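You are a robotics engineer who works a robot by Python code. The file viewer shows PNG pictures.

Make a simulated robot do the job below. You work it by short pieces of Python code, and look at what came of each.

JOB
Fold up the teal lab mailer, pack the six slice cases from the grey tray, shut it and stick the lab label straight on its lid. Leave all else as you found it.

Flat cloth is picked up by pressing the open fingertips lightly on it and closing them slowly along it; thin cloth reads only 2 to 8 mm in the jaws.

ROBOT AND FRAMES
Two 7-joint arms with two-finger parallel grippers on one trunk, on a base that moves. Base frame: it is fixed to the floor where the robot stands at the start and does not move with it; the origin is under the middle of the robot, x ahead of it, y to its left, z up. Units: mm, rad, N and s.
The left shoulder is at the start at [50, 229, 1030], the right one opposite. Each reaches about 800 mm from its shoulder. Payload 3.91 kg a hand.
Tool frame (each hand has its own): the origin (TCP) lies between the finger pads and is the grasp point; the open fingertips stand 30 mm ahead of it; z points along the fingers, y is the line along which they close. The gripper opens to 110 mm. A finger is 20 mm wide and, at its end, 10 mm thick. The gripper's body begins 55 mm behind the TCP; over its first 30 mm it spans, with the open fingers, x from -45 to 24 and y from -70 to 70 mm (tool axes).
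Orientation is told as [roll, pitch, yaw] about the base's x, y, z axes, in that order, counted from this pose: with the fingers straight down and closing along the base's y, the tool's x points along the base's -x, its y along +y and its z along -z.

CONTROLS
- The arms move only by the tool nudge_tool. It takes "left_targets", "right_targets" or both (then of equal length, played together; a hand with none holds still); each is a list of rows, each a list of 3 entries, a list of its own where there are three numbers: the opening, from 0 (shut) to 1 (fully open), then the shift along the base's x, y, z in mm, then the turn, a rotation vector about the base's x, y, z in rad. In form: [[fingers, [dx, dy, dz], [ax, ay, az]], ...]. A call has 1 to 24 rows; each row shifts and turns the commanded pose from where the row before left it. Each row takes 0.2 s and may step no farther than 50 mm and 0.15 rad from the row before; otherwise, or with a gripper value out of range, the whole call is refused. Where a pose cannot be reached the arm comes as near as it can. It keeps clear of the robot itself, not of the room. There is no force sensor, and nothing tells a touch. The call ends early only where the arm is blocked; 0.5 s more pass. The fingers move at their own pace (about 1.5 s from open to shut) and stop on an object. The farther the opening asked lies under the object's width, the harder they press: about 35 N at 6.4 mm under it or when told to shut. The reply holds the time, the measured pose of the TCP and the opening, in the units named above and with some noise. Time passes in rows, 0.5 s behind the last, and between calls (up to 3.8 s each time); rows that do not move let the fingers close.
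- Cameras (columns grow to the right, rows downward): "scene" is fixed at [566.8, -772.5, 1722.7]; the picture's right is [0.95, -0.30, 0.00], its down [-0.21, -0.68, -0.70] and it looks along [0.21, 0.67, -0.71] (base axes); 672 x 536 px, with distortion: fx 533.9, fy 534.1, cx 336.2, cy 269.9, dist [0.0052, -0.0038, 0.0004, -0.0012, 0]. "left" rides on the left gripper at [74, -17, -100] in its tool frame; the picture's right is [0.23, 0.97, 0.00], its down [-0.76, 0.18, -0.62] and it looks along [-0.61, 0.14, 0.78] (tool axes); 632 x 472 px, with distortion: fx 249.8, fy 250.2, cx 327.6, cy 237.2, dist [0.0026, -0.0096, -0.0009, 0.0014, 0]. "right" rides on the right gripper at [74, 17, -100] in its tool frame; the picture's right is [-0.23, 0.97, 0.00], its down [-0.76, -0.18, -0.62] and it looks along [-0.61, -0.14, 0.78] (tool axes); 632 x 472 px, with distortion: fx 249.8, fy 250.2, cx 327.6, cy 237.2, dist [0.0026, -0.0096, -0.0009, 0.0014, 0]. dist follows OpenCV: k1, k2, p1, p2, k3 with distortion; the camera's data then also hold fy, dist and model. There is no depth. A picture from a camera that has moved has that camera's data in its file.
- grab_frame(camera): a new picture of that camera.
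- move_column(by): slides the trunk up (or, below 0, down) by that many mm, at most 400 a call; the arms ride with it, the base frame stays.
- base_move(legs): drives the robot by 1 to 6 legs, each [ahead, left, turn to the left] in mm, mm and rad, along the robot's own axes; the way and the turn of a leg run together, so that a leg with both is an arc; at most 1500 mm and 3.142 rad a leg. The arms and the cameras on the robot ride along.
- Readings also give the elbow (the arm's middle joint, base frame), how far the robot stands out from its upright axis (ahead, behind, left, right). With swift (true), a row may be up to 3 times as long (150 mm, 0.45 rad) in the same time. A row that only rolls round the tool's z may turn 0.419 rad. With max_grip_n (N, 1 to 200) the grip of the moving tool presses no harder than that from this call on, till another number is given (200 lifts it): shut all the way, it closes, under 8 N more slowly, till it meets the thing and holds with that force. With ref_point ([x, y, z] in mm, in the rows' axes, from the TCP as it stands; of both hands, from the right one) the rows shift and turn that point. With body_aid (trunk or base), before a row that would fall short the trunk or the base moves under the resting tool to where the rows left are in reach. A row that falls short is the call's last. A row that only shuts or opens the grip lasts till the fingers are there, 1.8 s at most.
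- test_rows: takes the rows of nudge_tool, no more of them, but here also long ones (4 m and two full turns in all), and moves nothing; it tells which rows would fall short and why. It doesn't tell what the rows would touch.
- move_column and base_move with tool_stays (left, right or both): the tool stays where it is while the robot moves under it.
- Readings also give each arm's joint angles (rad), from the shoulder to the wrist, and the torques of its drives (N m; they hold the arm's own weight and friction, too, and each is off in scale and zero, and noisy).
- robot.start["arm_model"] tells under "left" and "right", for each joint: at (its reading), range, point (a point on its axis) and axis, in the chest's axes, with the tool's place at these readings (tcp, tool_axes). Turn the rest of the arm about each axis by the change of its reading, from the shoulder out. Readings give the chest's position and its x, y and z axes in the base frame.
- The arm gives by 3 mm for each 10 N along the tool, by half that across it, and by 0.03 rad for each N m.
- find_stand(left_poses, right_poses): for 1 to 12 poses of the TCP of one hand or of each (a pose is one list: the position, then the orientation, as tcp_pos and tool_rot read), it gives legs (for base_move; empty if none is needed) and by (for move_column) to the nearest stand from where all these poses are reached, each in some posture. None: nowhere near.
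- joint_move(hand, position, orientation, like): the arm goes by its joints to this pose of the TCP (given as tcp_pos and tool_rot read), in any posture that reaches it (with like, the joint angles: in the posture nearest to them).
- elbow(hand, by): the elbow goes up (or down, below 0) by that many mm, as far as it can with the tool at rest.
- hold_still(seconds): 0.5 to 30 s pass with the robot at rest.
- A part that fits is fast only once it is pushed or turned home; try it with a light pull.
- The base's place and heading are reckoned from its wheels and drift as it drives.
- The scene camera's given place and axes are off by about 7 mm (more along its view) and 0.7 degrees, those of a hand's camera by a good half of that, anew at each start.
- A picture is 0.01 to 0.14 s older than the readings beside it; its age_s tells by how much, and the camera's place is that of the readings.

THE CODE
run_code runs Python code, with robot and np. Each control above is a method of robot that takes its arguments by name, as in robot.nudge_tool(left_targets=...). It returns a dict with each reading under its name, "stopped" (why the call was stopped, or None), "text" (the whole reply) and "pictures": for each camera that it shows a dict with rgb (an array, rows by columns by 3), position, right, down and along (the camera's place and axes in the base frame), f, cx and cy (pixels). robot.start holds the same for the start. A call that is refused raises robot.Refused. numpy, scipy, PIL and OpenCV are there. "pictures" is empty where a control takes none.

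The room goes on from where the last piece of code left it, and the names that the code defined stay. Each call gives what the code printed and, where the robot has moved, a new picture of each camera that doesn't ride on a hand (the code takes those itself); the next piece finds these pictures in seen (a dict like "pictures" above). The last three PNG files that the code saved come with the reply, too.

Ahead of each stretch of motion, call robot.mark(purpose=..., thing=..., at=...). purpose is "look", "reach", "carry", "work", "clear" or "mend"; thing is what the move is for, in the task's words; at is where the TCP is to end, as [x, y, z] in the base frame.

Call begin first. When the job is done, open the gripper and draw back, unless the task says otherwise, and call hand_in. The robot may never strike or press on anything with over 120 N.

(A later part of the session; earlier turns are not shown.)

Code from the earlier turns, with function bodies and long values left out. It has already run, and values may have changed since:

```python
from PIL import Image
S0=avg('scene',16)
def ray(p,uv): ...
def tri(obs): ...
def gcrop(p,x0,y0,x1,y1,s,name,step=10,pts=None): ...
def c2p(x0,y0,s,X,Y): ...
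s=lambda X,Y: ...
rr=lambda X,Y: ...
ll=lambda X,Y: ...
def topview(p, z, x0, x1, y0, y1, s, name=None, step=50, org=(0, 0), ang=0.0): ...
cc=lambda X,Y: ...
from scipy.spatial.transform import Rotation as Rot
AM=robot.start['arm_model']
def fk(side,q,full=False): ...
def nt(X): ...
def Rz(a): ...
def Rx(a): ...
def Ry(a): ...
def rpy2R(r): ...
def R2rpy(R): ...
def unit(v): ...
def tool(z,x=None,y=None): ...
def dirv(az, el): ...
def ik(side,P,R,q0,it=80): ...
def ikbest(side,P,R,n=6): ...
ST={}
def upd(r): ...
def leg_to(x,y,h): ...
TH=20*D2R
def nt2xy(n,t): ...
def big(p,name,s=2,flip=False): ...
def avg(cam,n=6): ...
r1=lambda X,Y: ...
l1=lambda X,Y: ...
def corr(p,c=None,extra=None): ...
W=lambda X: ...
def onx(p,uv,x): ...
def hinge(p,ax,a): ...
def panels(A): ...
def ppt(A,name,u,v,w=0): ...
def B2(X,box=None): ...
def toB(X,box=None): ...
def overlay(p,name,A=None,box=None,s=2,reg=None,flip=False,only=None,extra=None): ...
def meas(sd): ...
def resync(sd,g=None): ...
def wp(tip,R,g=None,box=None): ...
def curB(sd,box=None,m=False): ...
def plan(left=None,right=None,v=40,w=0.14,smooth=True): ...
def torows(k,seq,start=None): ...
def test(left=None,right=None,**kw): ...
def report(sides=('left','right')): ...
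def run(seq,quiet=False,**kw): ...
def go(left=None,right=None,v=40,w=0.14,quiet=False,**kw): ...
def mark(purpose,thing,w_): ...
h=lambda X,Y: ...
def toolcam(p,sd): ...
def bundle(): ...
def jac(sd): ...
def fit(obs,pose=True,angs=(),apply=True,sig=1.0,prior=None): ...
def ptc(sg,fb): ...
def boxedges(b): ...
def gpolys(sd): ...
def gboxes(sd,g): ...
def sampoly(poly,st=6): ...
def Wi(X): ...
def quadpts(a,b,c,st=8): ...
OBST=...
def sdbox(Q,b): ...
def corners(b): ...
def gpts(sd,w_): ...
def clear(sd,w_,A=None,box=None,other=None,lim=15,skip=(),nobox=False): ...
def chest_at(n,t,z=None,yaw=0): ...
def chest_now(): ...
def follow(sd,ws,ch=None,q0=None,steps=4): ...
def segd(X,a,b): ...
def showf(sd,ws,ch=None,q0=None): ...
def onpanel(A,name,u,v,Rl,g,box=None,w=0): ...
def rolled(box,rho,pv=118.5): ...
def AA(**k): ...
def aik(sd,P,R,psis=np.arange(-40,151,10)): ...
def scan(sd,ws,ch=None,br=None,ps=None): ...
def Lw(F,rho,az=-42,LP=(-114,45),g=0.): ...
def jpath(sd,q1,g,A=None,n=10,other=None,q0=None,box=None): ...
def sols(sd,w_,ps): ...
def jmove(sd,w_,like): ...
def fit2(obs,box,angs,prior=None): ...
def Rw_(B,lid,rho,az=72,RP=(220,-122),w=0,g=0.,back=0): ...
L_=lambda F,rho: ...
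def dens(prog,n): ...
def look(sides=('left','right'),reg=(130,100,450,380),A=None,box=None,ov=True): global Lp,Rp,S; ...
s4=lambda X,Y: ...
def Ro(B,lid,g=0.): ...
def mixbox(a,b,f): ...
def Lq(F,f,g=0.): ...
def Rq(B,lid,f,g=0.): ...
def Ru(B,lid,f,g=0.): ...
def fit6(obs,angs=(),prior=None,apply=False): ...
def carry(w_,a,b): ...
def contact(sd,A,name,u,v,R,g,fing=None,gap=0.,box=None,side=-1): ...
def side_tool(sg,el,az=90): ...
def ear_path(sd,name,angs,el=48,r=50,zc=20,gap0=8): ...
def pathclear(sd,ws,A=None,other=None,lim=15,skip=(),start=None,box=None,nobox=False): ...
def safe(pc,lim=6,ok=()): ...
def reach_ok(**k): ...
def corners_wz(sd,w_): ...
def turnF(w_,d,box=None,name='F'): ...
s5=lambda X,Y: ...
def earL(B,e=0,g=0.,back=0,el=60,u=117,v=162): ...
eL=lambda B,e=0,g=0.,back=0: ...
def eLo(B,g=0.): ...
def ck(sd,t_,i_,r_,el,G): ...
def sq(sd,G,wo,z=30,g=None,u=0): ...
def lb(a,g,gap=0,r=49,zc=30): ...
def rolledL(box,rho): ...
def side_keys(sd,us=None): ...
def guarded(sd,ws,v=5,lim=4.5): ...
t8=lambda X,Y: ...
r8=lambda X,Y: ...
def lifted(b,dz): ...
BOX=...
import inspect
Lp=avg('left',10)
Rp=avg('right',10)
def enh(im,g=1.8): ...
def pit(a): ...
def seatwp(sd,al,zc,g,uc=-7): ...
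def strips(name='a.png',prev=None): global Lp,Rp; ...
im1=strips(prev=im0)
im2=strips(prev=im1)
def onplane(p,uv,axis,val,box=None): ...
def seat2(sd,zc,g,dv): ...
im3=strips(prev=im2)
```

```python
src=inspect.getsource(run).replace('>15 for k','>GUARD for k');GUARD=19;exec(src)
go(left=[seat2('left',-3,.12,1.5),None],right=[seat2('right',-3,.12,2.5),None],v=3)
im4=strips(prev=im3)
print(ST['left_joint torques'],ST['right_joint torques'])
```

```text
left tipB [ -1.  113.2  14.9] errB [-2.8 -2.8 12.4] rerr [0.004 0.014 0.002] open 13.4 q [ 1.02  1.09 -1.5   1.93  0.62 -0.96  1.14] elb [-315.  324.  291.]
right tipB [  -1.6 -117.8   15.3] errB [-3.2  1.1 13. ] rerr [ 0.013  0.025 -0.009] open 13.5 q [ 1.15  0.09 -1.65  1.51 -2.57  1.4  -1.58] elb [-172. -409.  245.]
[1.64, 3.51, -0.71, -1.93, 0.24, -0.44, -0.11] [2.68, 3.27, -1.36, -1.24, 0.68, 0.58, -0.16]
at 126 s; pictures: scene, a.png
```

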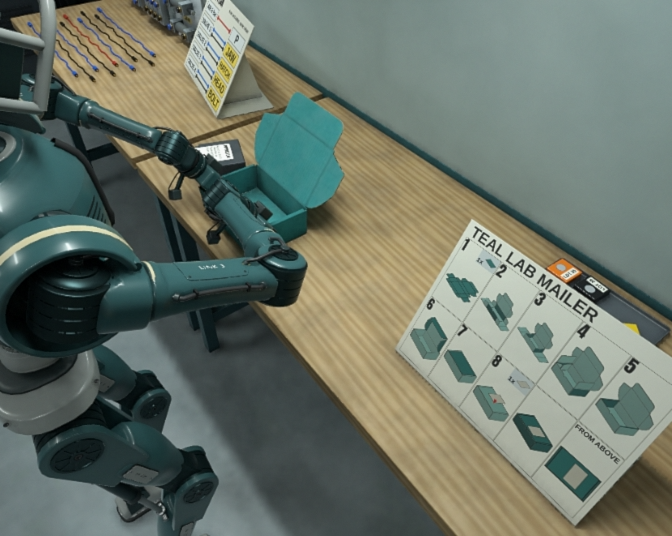

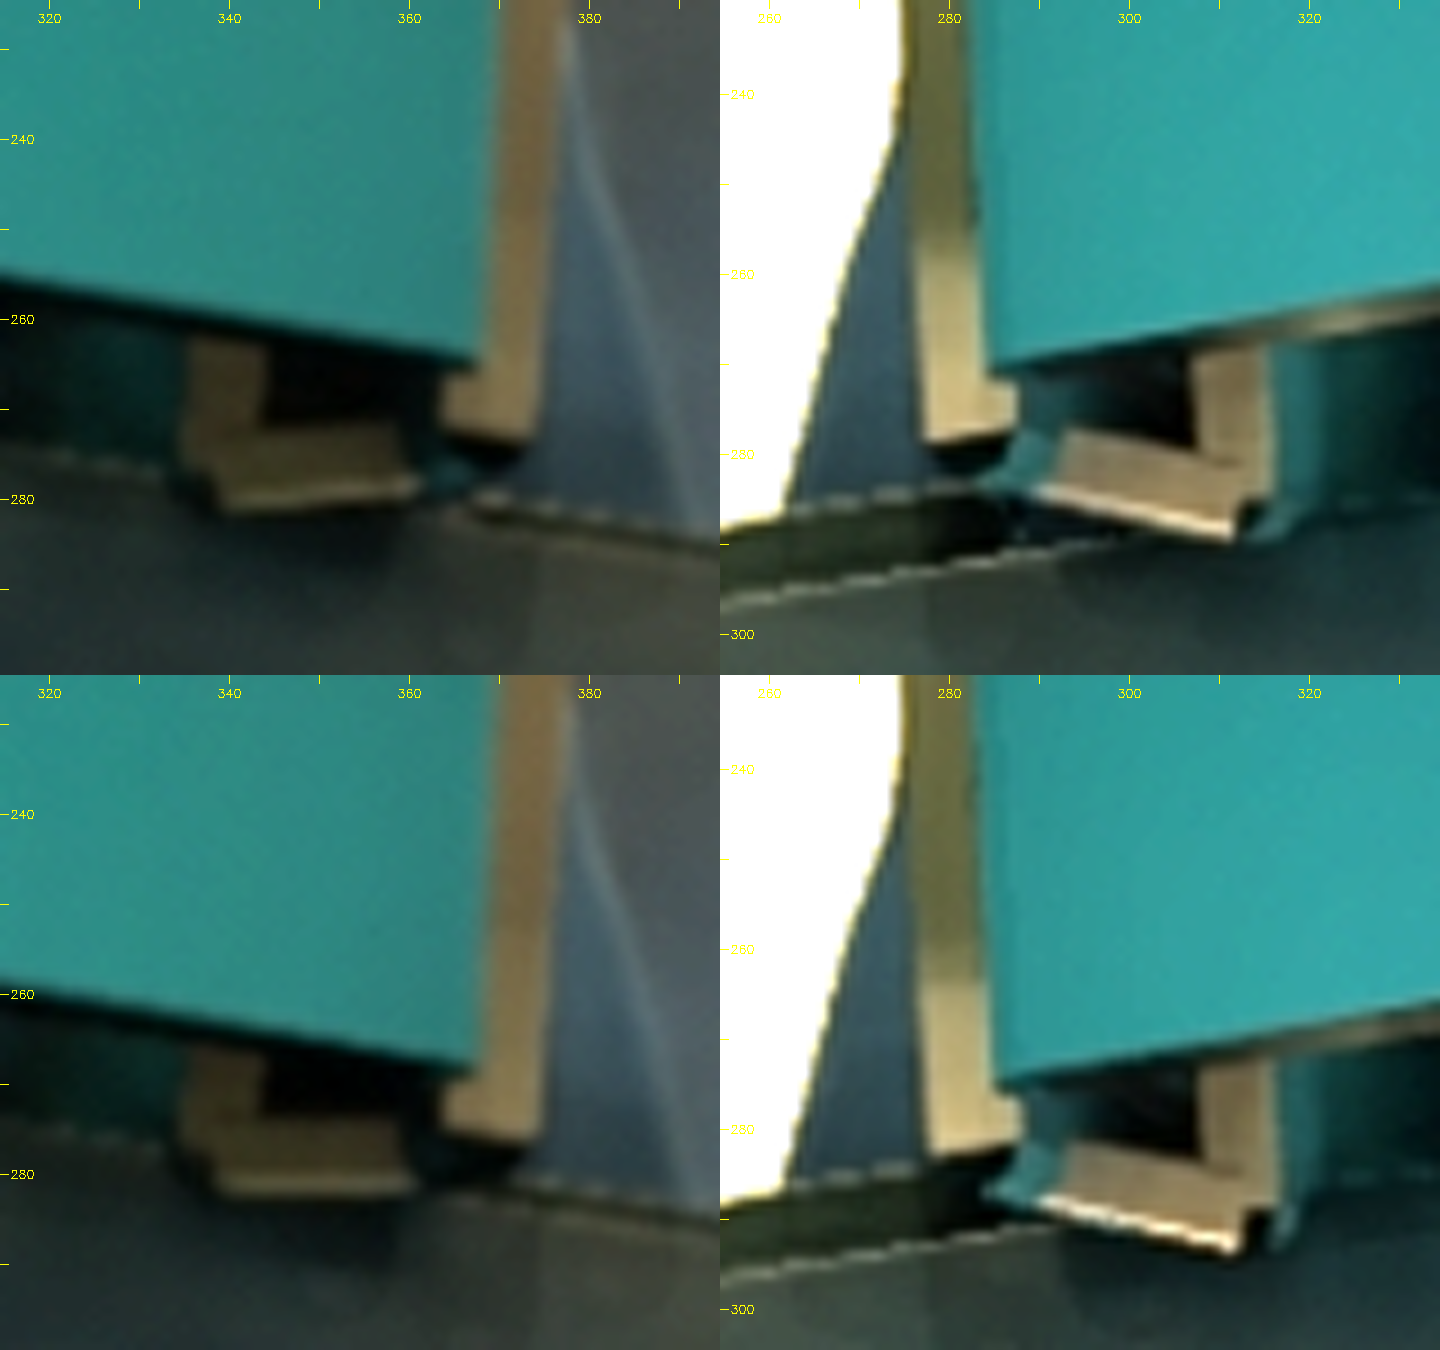

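```python
go(left=[seat2('left',-6,.12,1.5),None],right=[seat2('right',-2,.12,5.5),None],v=1.5)
im5=strips(prev=im4)
print(ST['left_joint torques'],ST['right_joint torques'])
```

```text
left tipB [ -1.  112.7  14.4] errB [-2.8 -3.  15. ] rerr [-0.005  0.017 -0.001] open 13.4 q [ 1.02  1.1  -1.49  1.93  0.62 -0.95  1.14] elb [-315.  324.  291.]
right tipB [  -1.7 -118.3   15.7] errB [-3.2  3.8 12.4] rerr [ 0.009  0.028 -0.013] open 13.6 q [ 1.15  0.09 -1.65  1.51 -2.57  1.4  -1.57] elb [-170. -408.  247.]
[-0.17, 3.71, -1.7, -2.55, 0.3, -0.91, -0.08] [4.1, 4.85, -1.67, -1.23, 0.82, 1.84, -0.19]
at 127 s; pictures: scene, a.png
```

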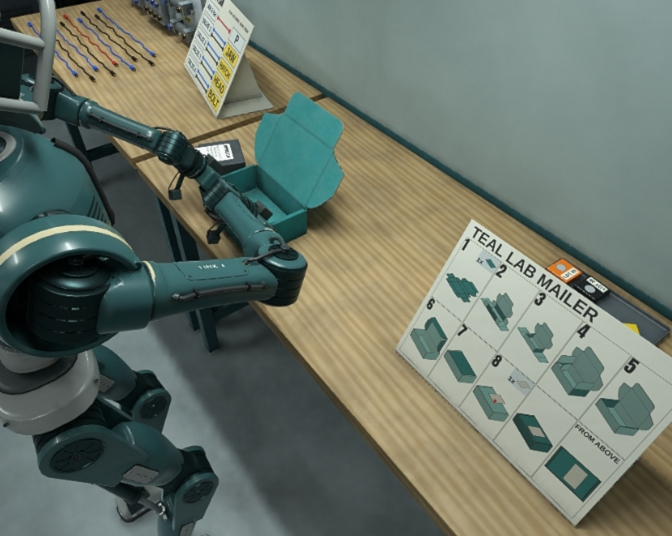

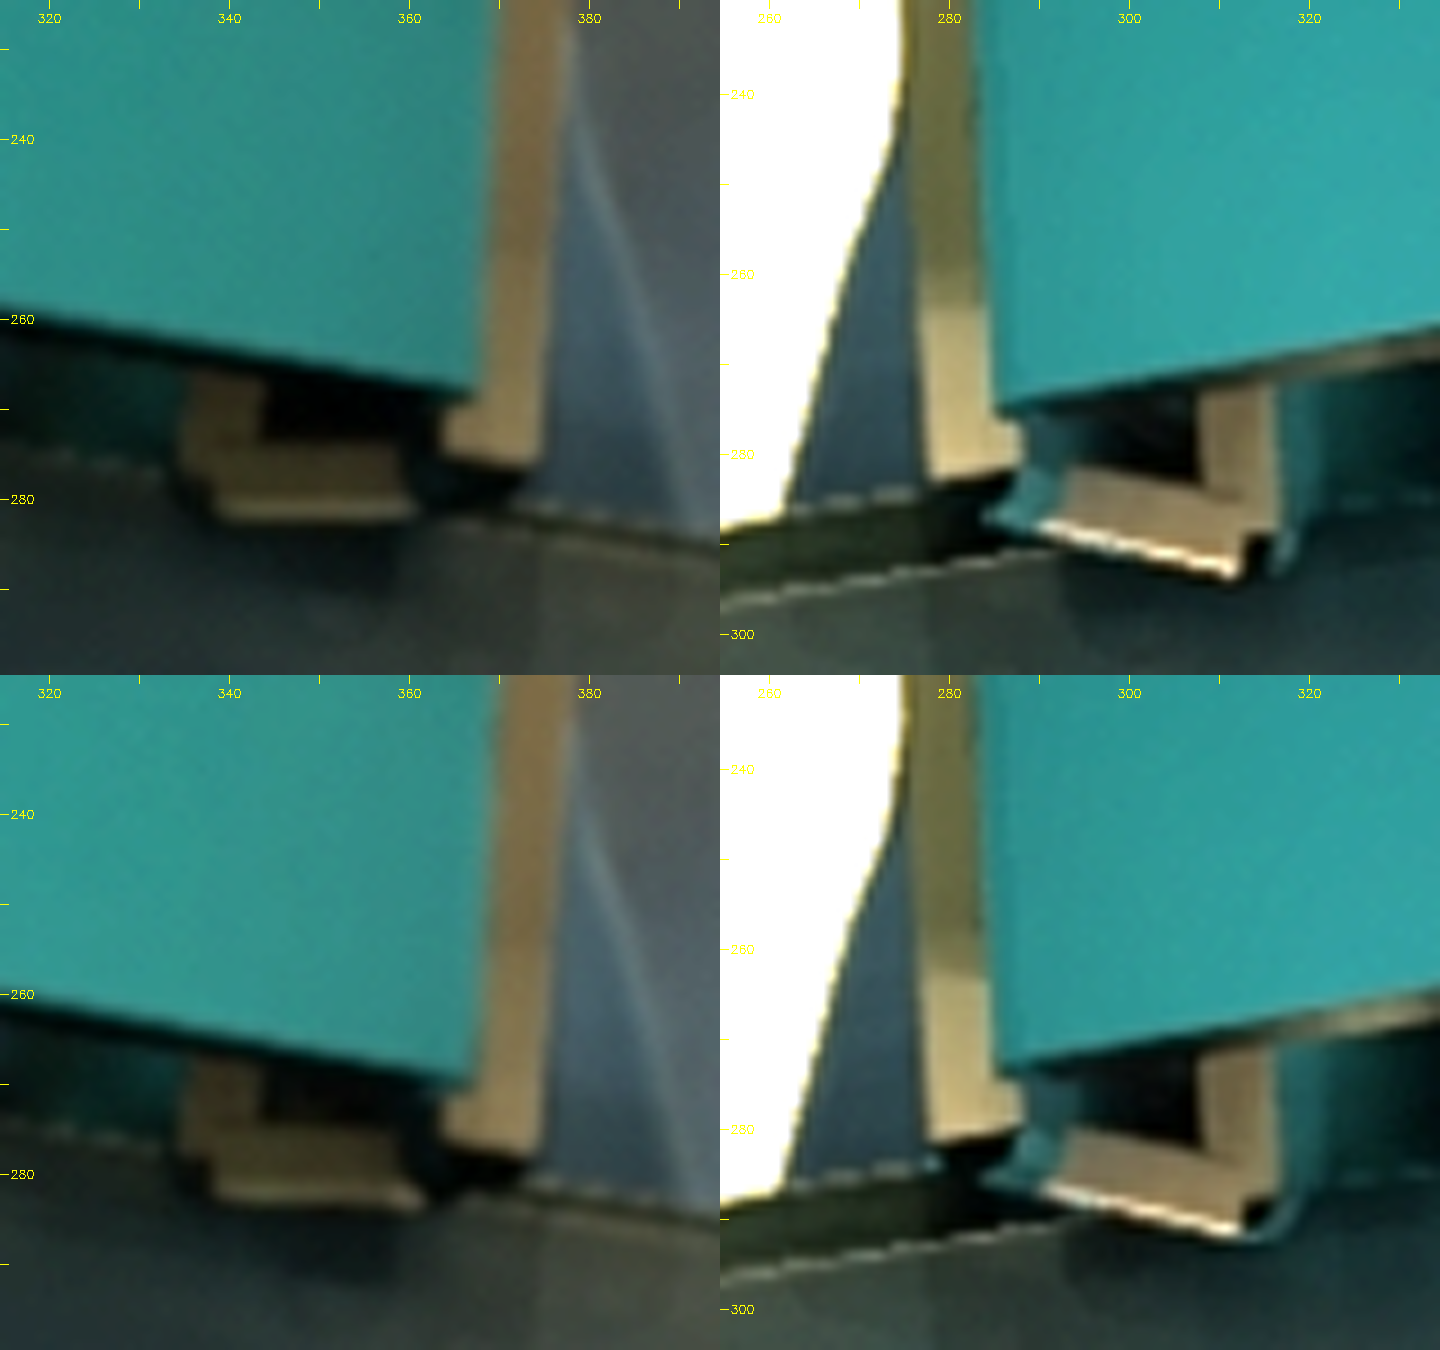

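```python
go(right=[seat2('right',10,.12,1.5),seat2('right',12,.09,0.),None,None],v=6)
im6=strips(prev=None)
go(right=[seat2('right',-2,.09,0.),None],v=4)
im7=strips(prev=im6)
print(ST['left_joint torques'],ST['right_joint torques'])
```

```text
right tipB [  -1.2 -117.3   20.1] errB [-3.3 -0.8  2.4] rerr [ 0.004  0.004 -0.001] open 10.0 q [ 1.16  0.09 -1.66  1.53 -2.58  1.41 -1.57] elb [-172. -409.  246.]
right tipB [  -0.5 -116.6   16.3] errB [-2.4 -0.1 12.8] rerr [ 0.007  0.013 -0.006] open 10.1 q [ 1.16  0.09 -1.66  1.51 -2.58  1.39 -1.57] elb [-171. -411.  243.]
[-0.28, 3.85, -1.62, -2.15, 0.35, -0.59, -0.09] [2.81, 0.47, -0.54, -0.08, 0.81, -0.19, -0.06]
at 129 s; pictures: scene, a.png
```

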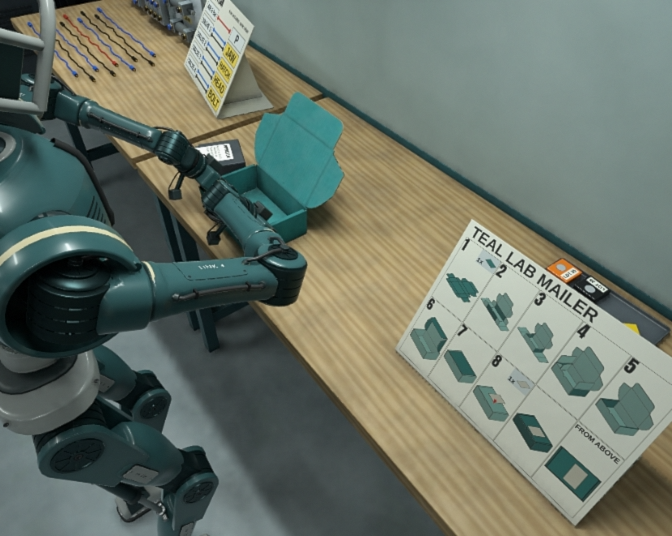

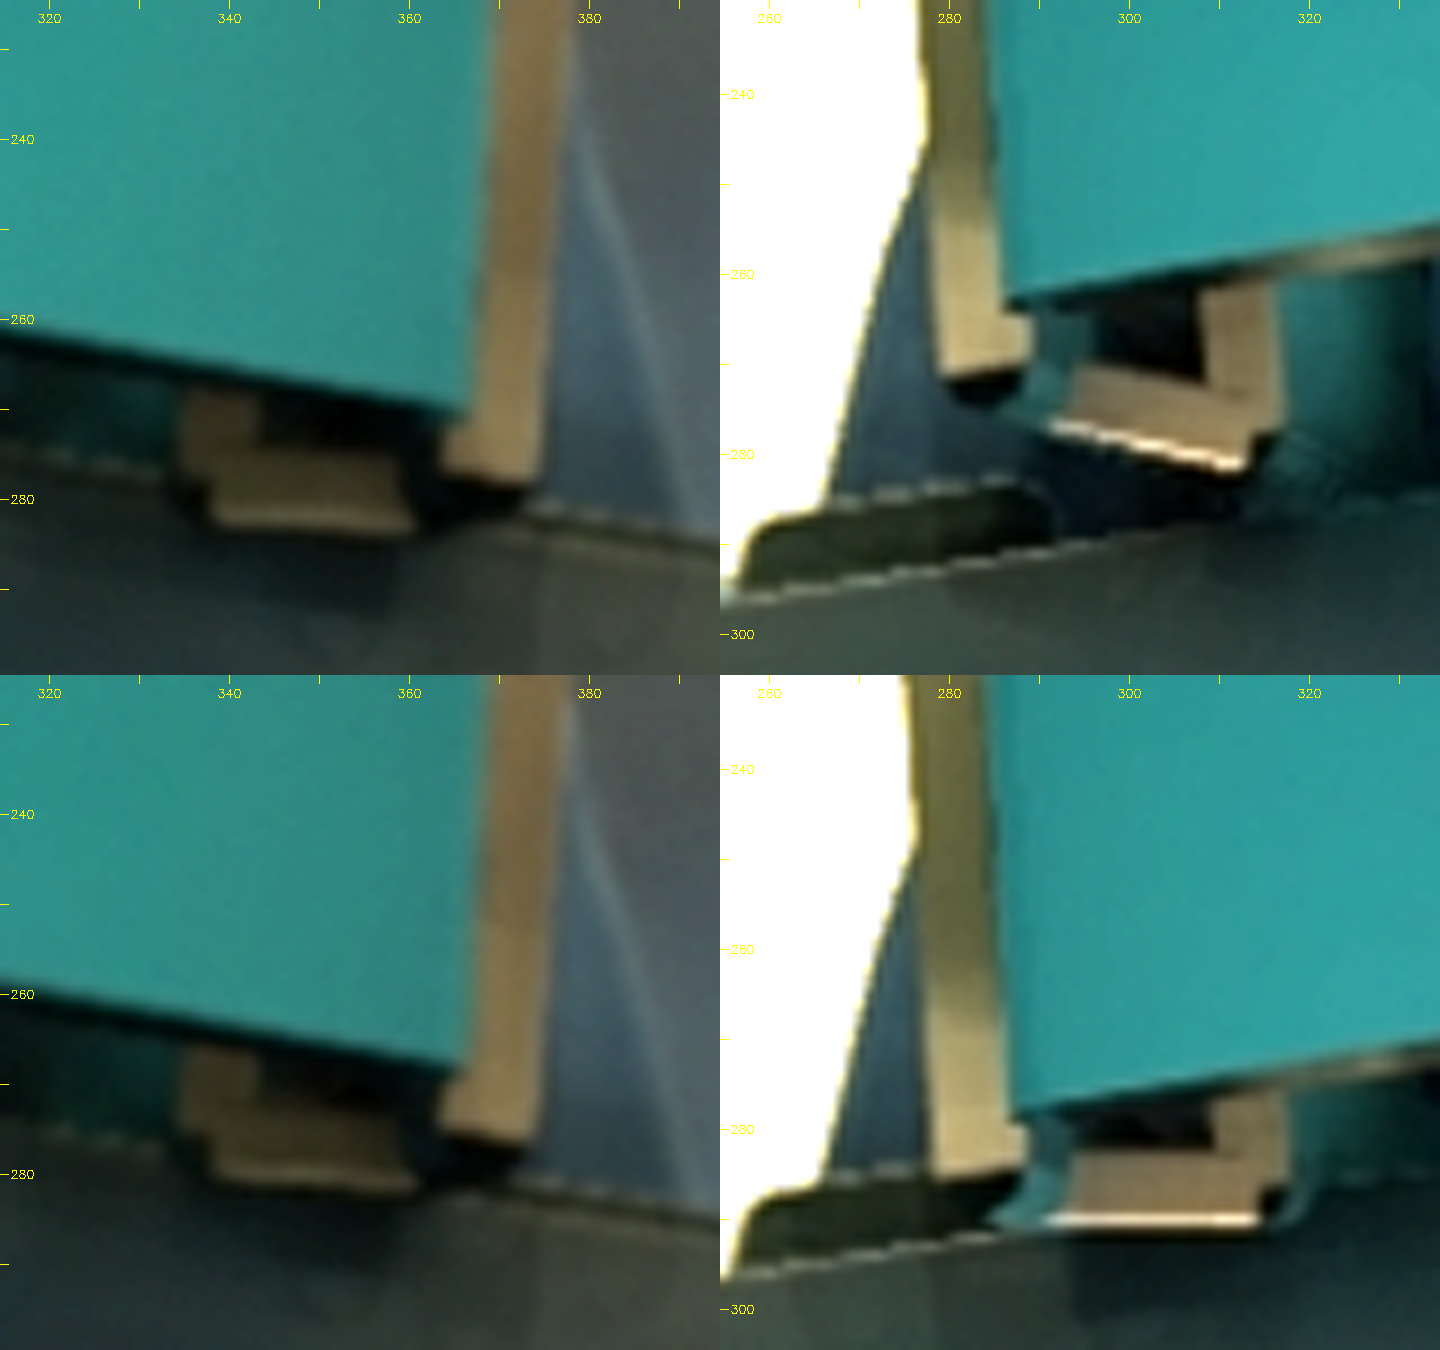

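```python
go(left=[None,None,seat2('left',-6,.2,0.),None],right=[seat2('right',-6,.09,0.),None,seat2('right',-6,.2,0.),None],v=4)
im8=strips()
go(left=[seat2('left',17,.2,-1.)],right=[seat2('right',17,.2,0.)],v=8)
im9=strips(prev=im8)
look(ov=False)
Image.fromarray(np.vstack([im8,im9])).save('a.png')
```

```text
left tipB [ -1.  112.2  15.6] errB [-2.7 -2.1 16.2] rerr [-0.003  0.021  0.001] open 22.3 q [ 1.02  1.09 -1.49  1.92  0.63 -0.95  1.13] elb [-317.  326.  290.]
right tipB [  -1.3 -116.5   14.4] errB [-2.7 -0.1 15.2] rerr [ 0.008  0.033 -0.   ] open 22.7 q [ 1.16  0.09 -1.65  1.5  -2.56  1.39 -1.58] elb [-169. -408.  246.]
left tipB [  0.6 114.6  22.5] errB [-1.6  1.3 -0.2] rerr [-0.001  0.001  0.   ] open 22.3 q [ 1.02  1.11 -1.48  1.96  0.61 -0.97  1.15] elb [-318.  324.  291.]
right tipB [   0.8 -116.3   24.2] errB [-1.2  0.4  1.6] rerr [-0.002  0.006 -0.001] open 22.7 q [ 1.18  0.09 -1.66  1.54 -2.57  1.42 -1.56] elb [-167. -408.  251.]
at 132 s; pictures: scene, r.png, s.png, a.png
```

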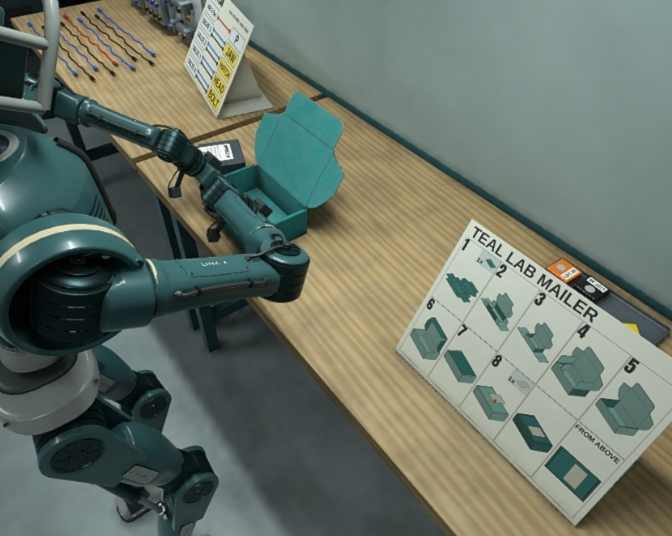

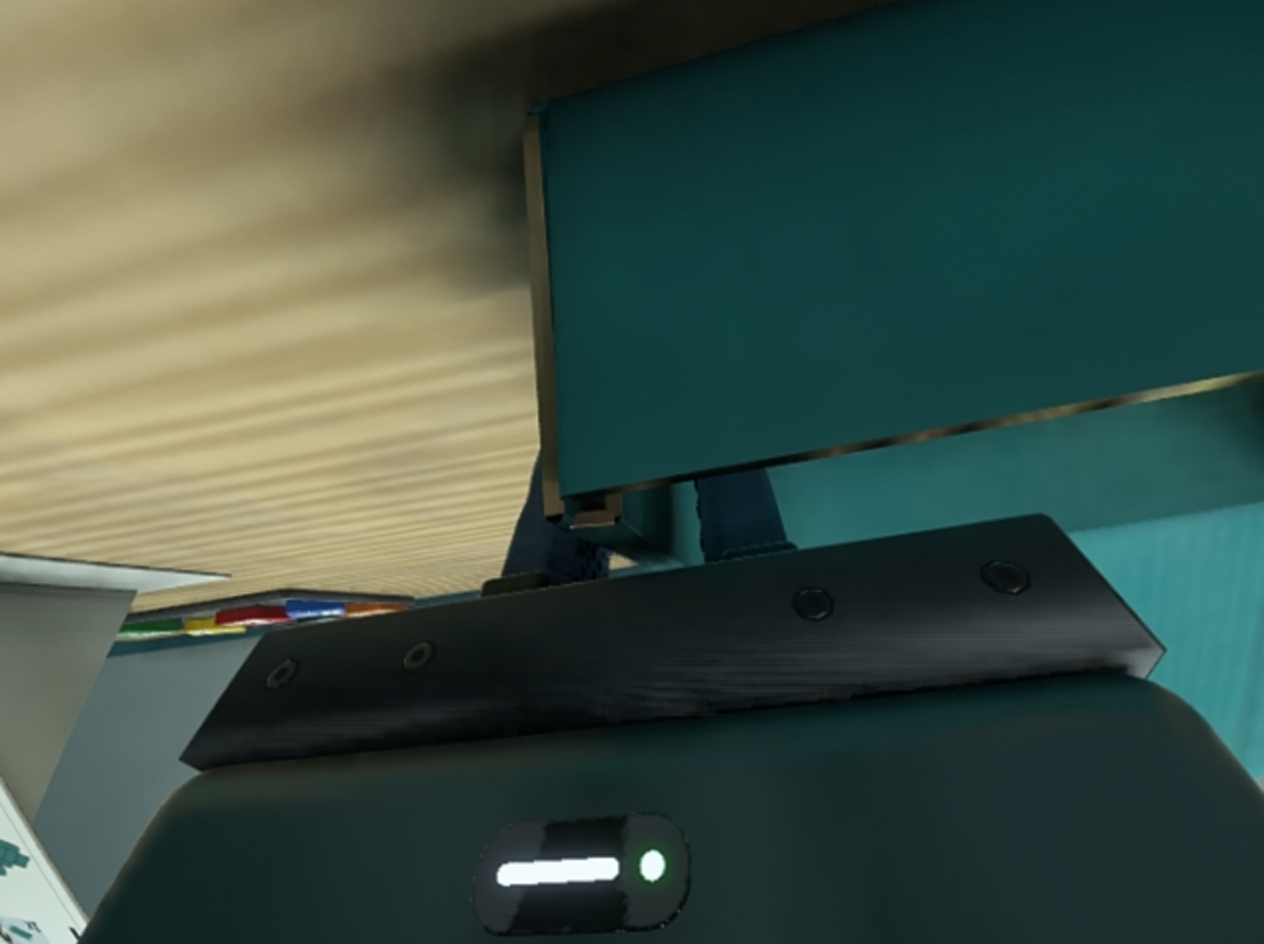

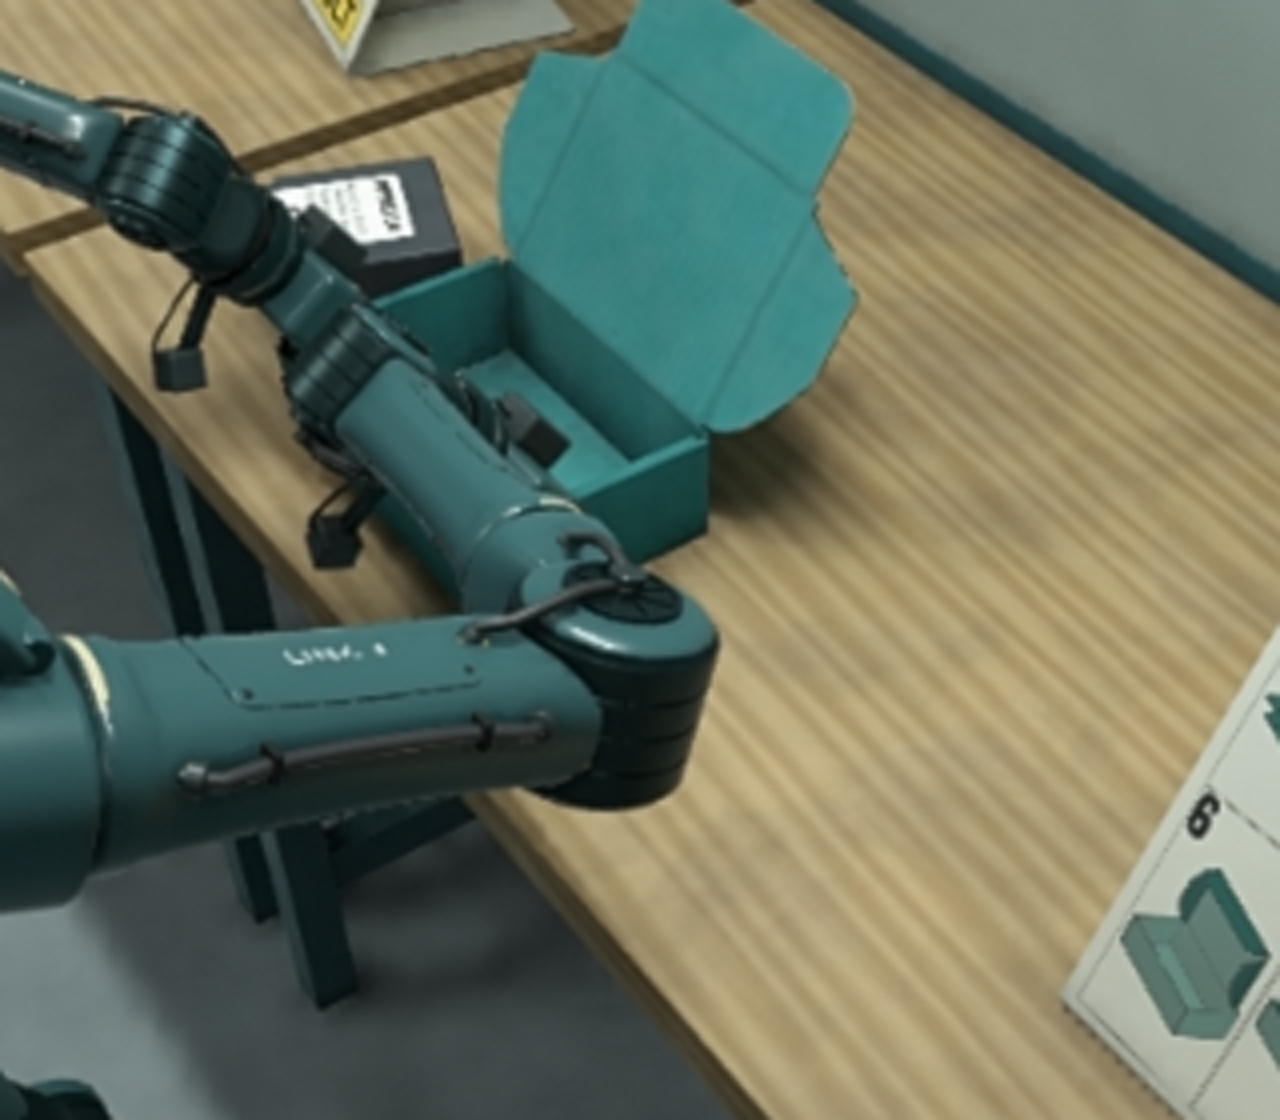

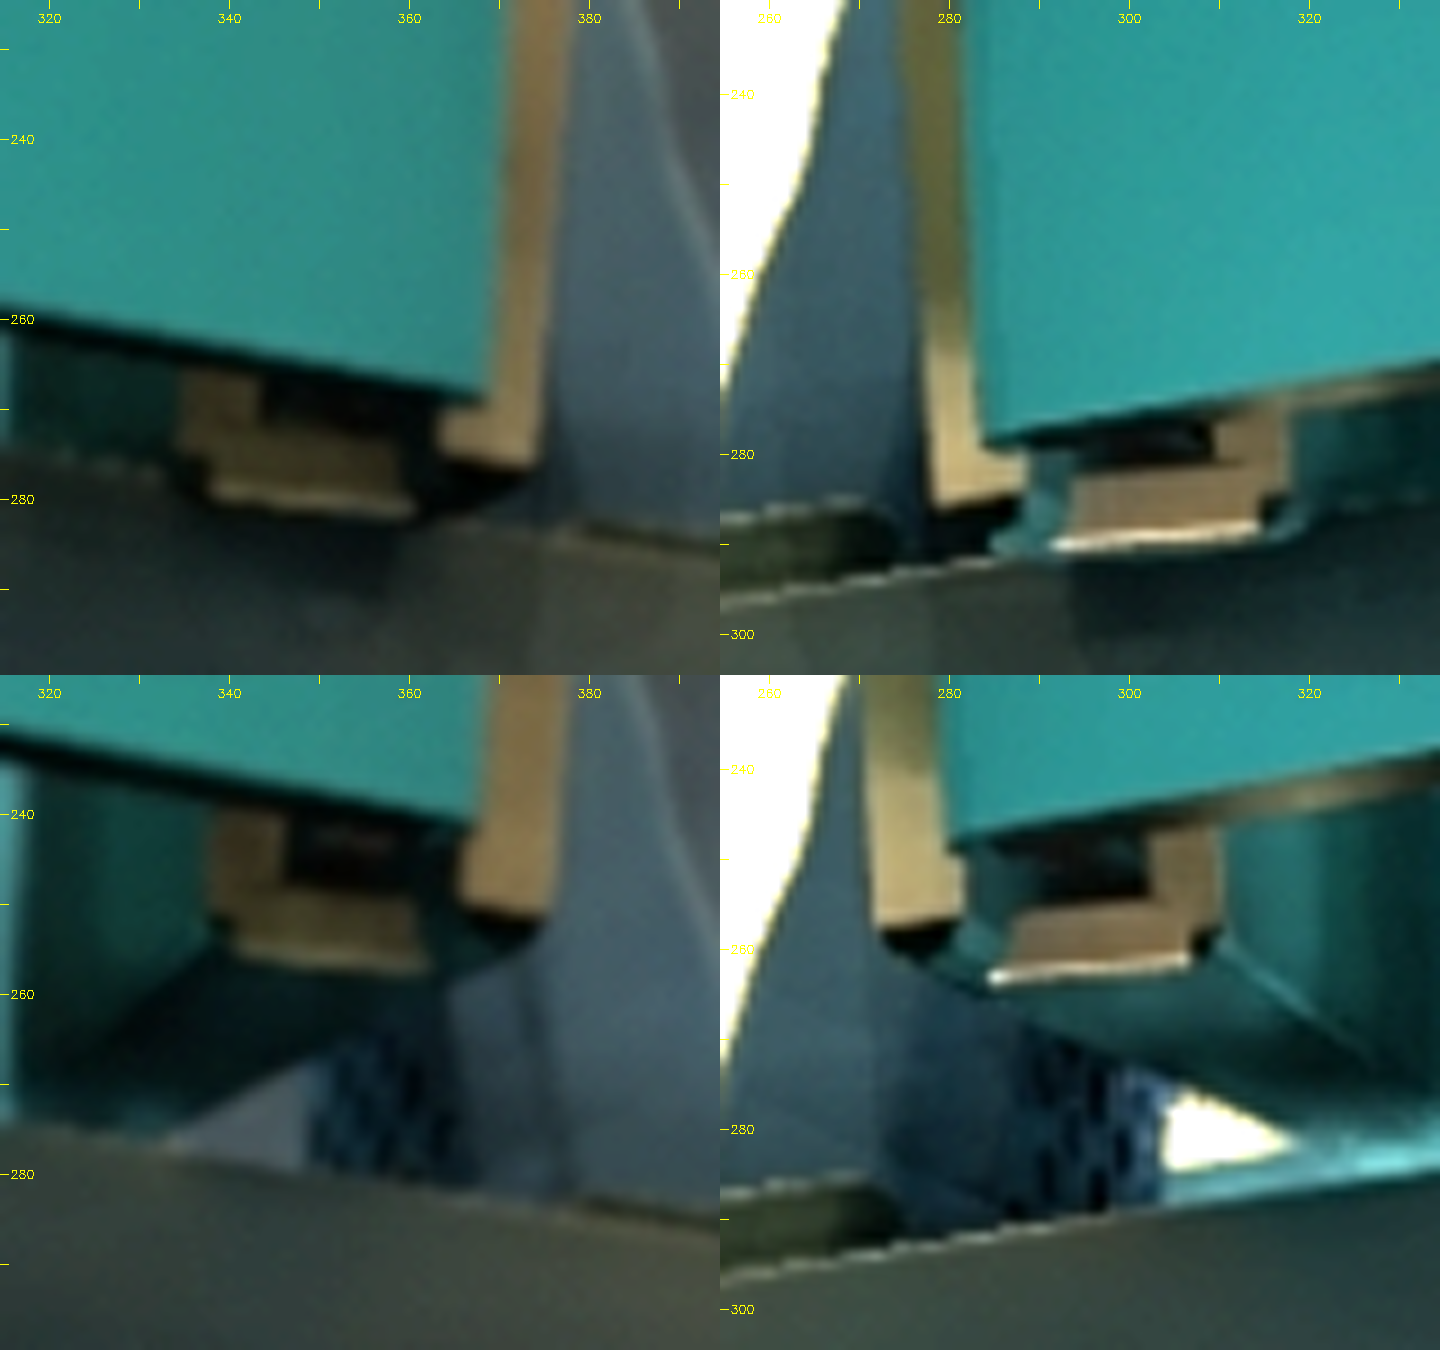

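```python
for k,X in OBST.items(): Xw=X@Rz(TH);print(k,len(X),Xw.min(0).round(0),Xw.max(0).round(0))
print({k:AM['right'][k] for k in ('at','range','point','tcp')})
Rp=avg('right',10);gcrop(Rp,0,260,260,370,6,'r.png');S=avg('scene',8);gcrop(S,520,230,672,370,8,'s.png')
```

```text
card 4576 [ 764. -912.  860.] [ 957. -488. 1130.]
disp 823 [686. 165. 860.] [852. 308. 932.]
{'at': [2.11412, 0.22986, -1.35141, 1.29975, -1.10811, 2.00992, -1.9066], 'range': [[-1.15192, 2.96706], [-0.40143, 2.56563], [-2.56563, 2.56563], [0.03491, 2.51327], [-2.86234, 2.86234], [-2.00713, 2.00713], [-3.00197, 3.00197]], 'point': [[50.0, -164.6, 0.0], [50.0, -229.0, 0.0], [127.5, -250.2, 46.8], [309.9, -280.6, 162.1], [354.2, -208.0, 211.0], [415.0, -33.7, 297.7], [415.0, -33.7, 242.7]], 'tcp': [415.1, -33.7, 107.7]}
at 132 s; pictures: r.png, s.png
```

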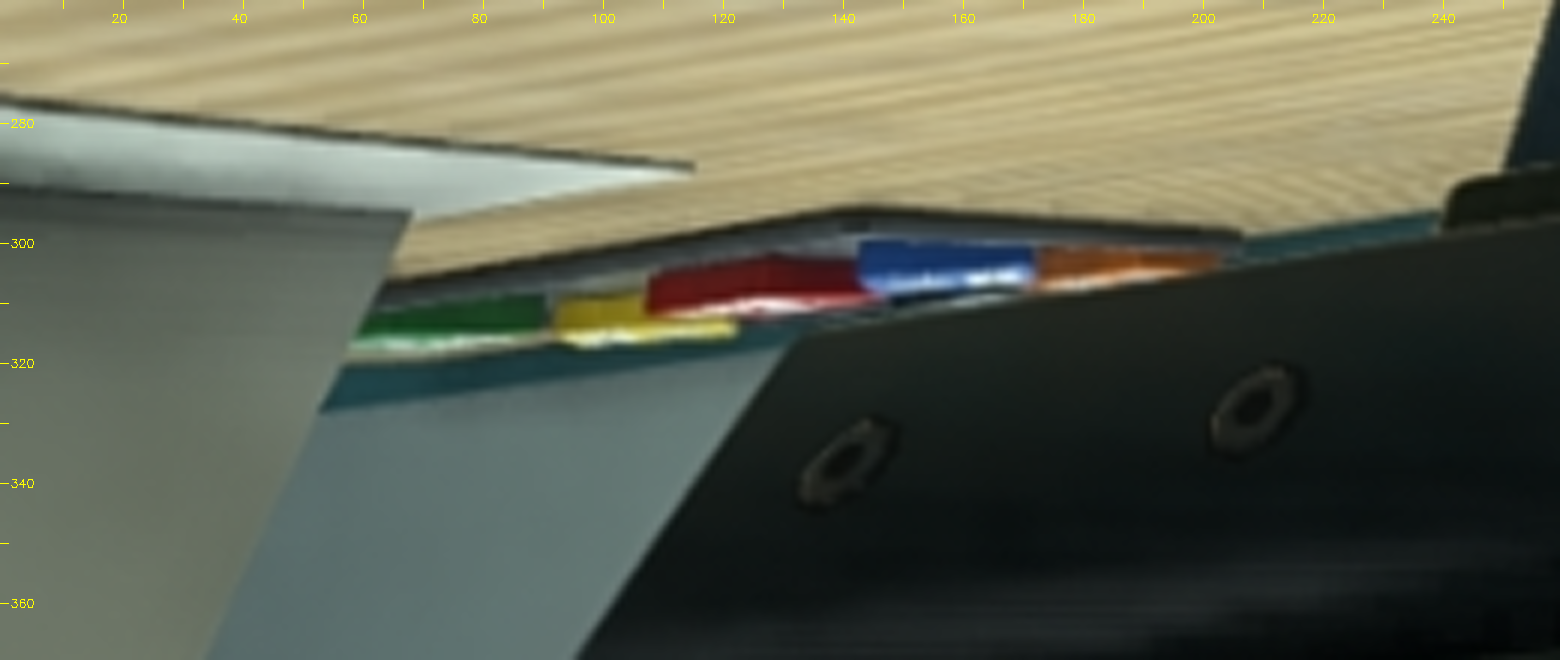

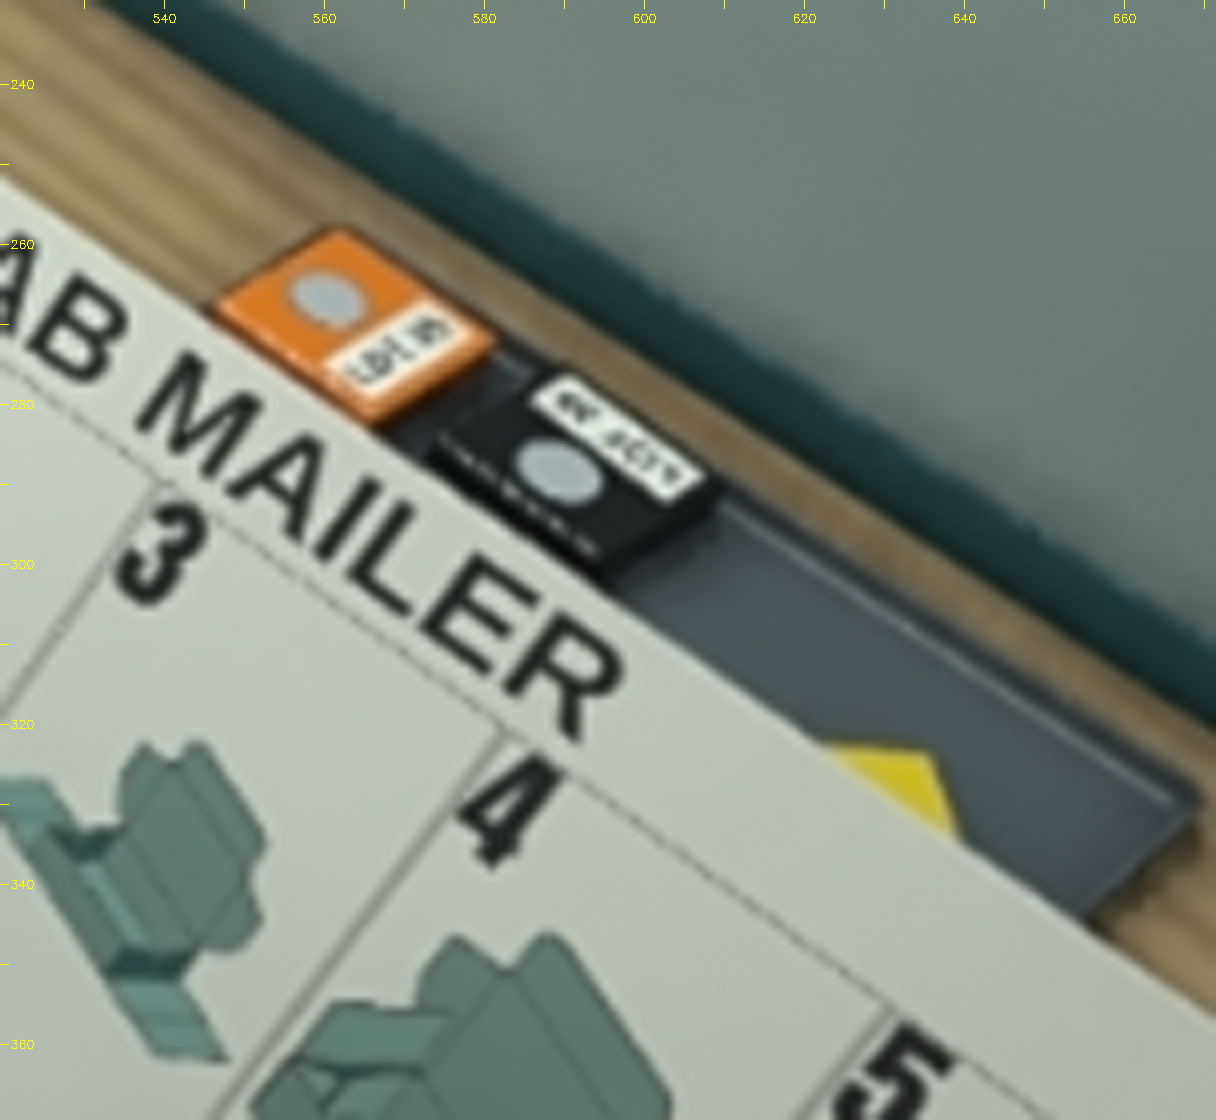

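```python
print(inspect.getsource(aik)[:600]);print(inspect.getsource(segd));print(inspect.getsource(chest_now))
def jac(sd,q):
    P,R,pts,ax=fk(sd,q,True);return P,R,np.vstack([np.cross(ax,P-pts).T/1000,ax.T]),pts
def simq(sd,q0,ws,ch,wts=None,lim=.3,gain=.5,step=15,start=None):
    "least-norm tracking of the waypoints, with a push away from the joint limits"
    q=np.array(q0,float);rg=np.array(AM[sd]['range']);Wi_=np.diag(1/np.array(wts if wts is not None else np.ones(7)));out=[]
    P,R=fk(sd,q)
    for k,w_ in enumerate(ws):
        P1=ch[1].T@(w_[0]-ch[0]);R1=ch[1].T@w_[1];rv=Rot.from_matrix(R1@R.T).as_rotvec()
        m=max(1,int(np.linalg.norm(P1-P)/step),int(np.linalg.norm(rv)/.05))
        for j in range(1,m+1):
            Pt=P+(P1-P)*j/m;Rt=Rot.from_rotvec(rv*j/m).as_matrix()@R
            for it in range(3):
                Pc,Rc,J,pts=jac(sd,q);e=np.r_[(Pt-Pc)/1000,Rot.from_matrix(Rt@Rc.T).as_rotvec()]
                Jp=Wi_@J.T@np.linalg.inv(J@Wi_@J.T+1e-5*np.eye(6))
                dq0=gain*(np.clip(rg[:,0]+lim-q,0,None)-np.clip(q-rg[:,1]+lim,0,None)) if it==0 else np.zeros(7)
                q=np.clip(q+Jp@e+(np.eye(7)-Jp@J)@dq0,rg[:,0],rg[:,1])
            Pc,Rc,J,pts=jac(sd,q);out.append((k,q.copy(),pts@ch[1].T+ch[0],np.linalg.norm(Pt-Pc)+100*Rot.from_matrix(Rt@Rc.T).magnitude()))
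        P,R=P1,R1
    return out
ch=chest_now()
for sd,q0,q1 in (('left',[1.2,0.85,-1.46,1.49,1.34,-1.38,0.65],[1.03,1.11,-1.49,1.96,0.61,-0.96,1.15]),('right',[1.09,-0.07,-1.24,1.02,-2.16,1.6,-2.14],[1.08,0.1,-1.55,1.54,-2.66,1.47,-1.65])):
    for wts in (None,[4,4,2,2,1,1,1],[1,1,1,1,.1,.1,.1]):
        o=simq(sd,q0,[seatwp(sd,18,16,.15,-9),seatwp(sd,35,19,.13,-6)],ch,wts)
        print(sd,wts,o[-1][1].round(2),toB(o[-1][2][3]).round(0))
    print('  real',q1,toB(fk(sd,q1,True)[2][3]@ch[1].T+ch[0]).round(0))
gcrop(S,0,200,330,536,3,'s.png',step=20)
```

```text
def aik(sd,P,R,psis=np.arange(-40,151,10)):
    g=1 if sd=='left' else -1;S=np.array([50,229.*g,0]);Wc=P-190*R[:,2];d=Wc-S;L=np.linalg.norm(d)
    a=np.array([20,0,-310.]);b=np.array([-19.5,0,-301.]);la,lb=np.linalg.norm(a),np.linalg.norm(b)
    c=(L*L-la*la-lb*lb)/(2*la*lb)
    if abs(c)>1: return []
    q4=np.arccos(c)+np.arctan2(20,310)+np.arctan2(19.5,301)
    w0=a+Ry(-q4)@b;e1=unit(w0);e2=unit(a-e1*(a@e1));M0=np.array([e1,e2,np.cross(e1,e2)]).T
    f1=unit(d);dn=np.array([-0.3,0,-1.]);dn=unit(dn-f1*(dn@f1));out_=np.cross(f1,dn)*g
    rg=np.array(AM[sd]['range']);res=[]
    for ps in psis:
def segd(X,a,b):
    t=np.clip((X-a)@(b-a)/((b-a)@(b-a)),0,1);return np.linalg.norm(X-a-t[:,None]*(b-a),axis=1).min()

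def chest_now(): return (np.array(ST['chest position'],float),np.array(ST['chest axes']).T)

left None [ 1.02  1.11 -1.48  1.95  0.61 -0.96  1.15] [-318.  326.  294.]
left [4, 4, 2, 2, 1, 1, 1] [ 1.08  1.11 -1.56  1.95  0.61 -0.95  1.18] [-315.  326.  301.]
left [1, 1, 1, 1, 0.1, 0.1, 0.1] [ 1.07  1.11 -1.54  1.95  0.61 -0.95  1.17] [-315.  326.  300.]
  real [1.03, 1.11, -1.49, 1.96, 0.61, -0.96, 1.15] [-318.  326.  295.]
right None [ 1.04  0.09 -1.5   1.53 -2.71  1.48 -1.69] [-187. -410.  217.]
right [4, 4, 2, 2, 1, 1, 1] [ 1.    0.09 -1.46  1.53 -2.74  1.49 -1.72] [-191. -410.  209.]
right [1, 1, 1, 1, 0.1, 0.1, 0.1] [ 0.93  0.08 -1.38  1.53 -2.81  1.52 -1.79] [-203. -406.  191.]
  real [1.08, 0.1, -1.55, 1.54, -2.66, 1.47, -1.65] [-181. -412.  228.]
at 132 s; pictures: s.png
```

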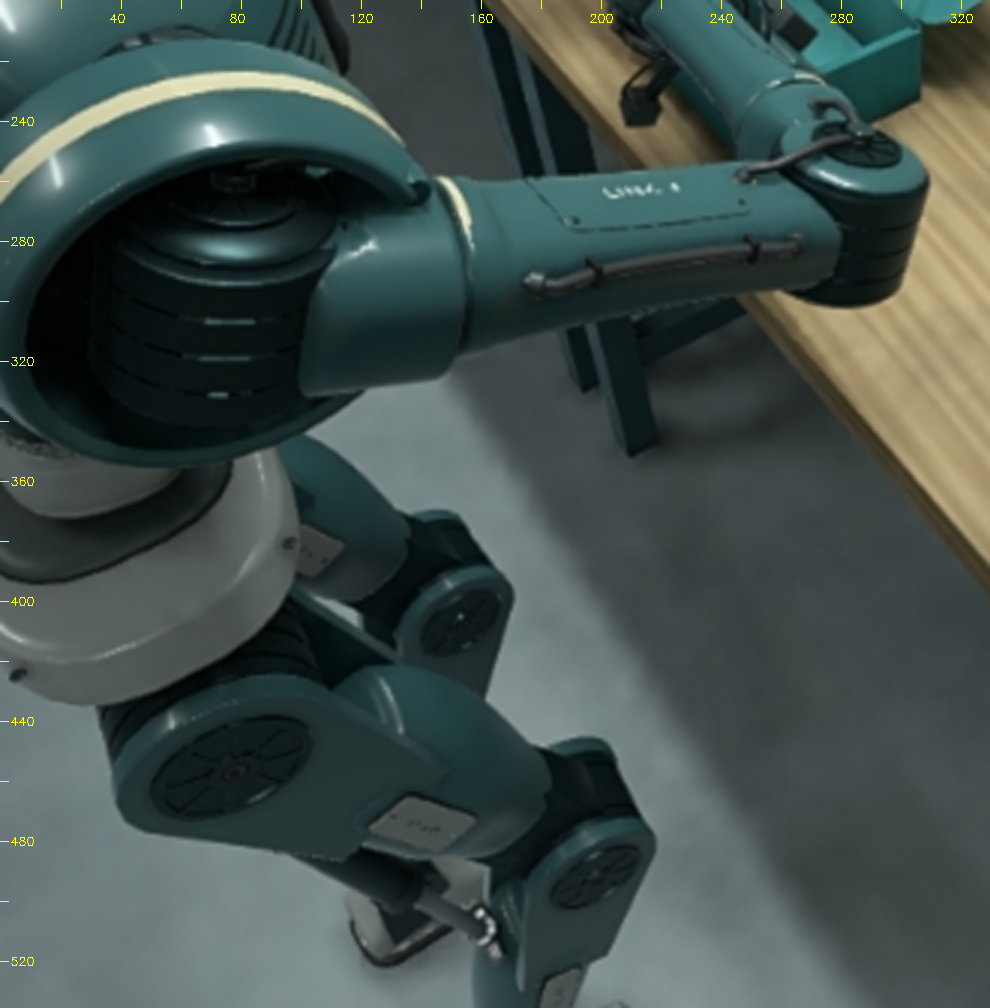

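```python
WF={'p':np.zeros(3),'R':Rz(TH)}
c0=W(np.r_[ST['robot x, y, heading'][:2],0]);print(c0)
for nm,px in (('hip disc',(78,457)),('waist ring side',(20,432)),('waist neck',(25,372))):
    print(nm,[(dn,(onplane(S,px,0,c0[0]+dn,WF)-c0).round(0).tolist()) for dn in (-40,0,40)])
for nm,px in (('knee disc',(200,493)),('hip disc',(78,457)),('thigh top front',(135,423)),('hip plate top',(85,426))):
    print(nm,[(dt,(onplane(S,px,1,c0[1]+dt,WF)-c0).round(0).tolist()) for dt in (-160,-200,-240)])
for nm,px in (('left knee inner',(153,405)),('waist front',(98,380))):
    print(nm,[(dt,(onplane(S,px,1,c0[1]+dt,WF)-c0).round(0).tolist()) for dt in (-40,0,40,80)])
print({k:v for k,v in robot.start.items() if k not in('pictures','arm_model','text')})
Image.fromarray(S0['rgb']).save('a.png')
```

```text
[ 241.81713144 -145.79909102    0.        ]
hip disc [(-40, [-40.0, -280.0, 988.0]), (0, [0.0, -563.0, 1411.0]), (40, [40.0, -846.0, 1833.0])]
waist ring side [(-40, [-40.0, -447.0, 1312.0]), (0, [0.0, -634.0, 1549.0]), (40, [40.0, -821.0, 1786.0])]
waist neck [(-40, [-40.0, -237.0, 1150.0]), (0, [0.0, -544.0, 1480.0]), (40, [40.0, -852.0, 1809.0])]
knee disc [(-160, [110.0, -160.0, 409.0]), (-200, [105.0, -200.0, 495.0]), (-240, [100.0, -240.0, 581.0])]
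hip disc [(-160, [-57.0, -160.0, 810.0]), (-200, [-51.0, -200.0, 870.0]), (-240, [-46.0, -240.0, 929.0])]
thigh top front [(-160, [49.0, -160.0, 815.0]), (-200, [48.0, -200.0, 874.0]), (-240, [47.0, -240.0, 933.0])]
hip plate top [(-160, [-22.0, -160.0, 882.0]), (-200, [-19.0, -200.0, 937.0]), (-240, [-15.0, -240.0, 992.0])]
left knee inner [(-40, [101.0, -40.0, 664.0]), (0, [105.0, -0.0, 606.0]), (40, [109.0, 40.0, 548.0]), (80, [113.0, 80.0, 490.0])]
waist front [(-40, [28.0, -40.0, 830.0]), (0, [28.0, -0.0, 781.0]), (40, [28.0, 40.0, 732.0]), (80, [28.0, 80.0, 683.0])]
{'stopped': None, 't': 0.0, 'left_tcp_pos': [343.9, 414.9, 1155.3], 'left_tool_rot': [0.001, 0.0, 0.0], 'left_opening': 109.8, 'left_joint angles': [-0.01, 2.246, 0.431, 1.527, 2.278, -1.922, 0.243], 'left_joint torques': [7.45, 9.38, 3.02, -2.98, 0.03, -0.07, -0.04], 'left_elbow': [68.4, 467.2, 1229.9], 'right_tcp_pos': [415.1, -32.4, 1137.3], 'right_tool_rot': [0.002, 0.0, -0.002], 'right_opening': 110.1, 'right_joint angles': [2.114, 0.23, -1.351, 1.3, -1.108, 2.011, -1.906], 'right_joint torques': [10.97, 1.77, 4.51, -1.02, -0.09, 0.03, 0.01], 'right_elbow': [310.1, -279.8, 1193.6], 'trunk travel left (down, up)': [-250.0, 253.0], 'robot x, y, heading': [0.8, -4.7, 0.004], 'stands out': [460.0, 295.0, 534.0, 348.0], 'chest position': [0.6, -0.3, 1030.7], 'chest axes': [[1.0, 0.0, 0.0], [0.0, 1.0, 0.0], [0.0, 0.0, 1.0]]}
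at 132 s; pictures: a.png
```

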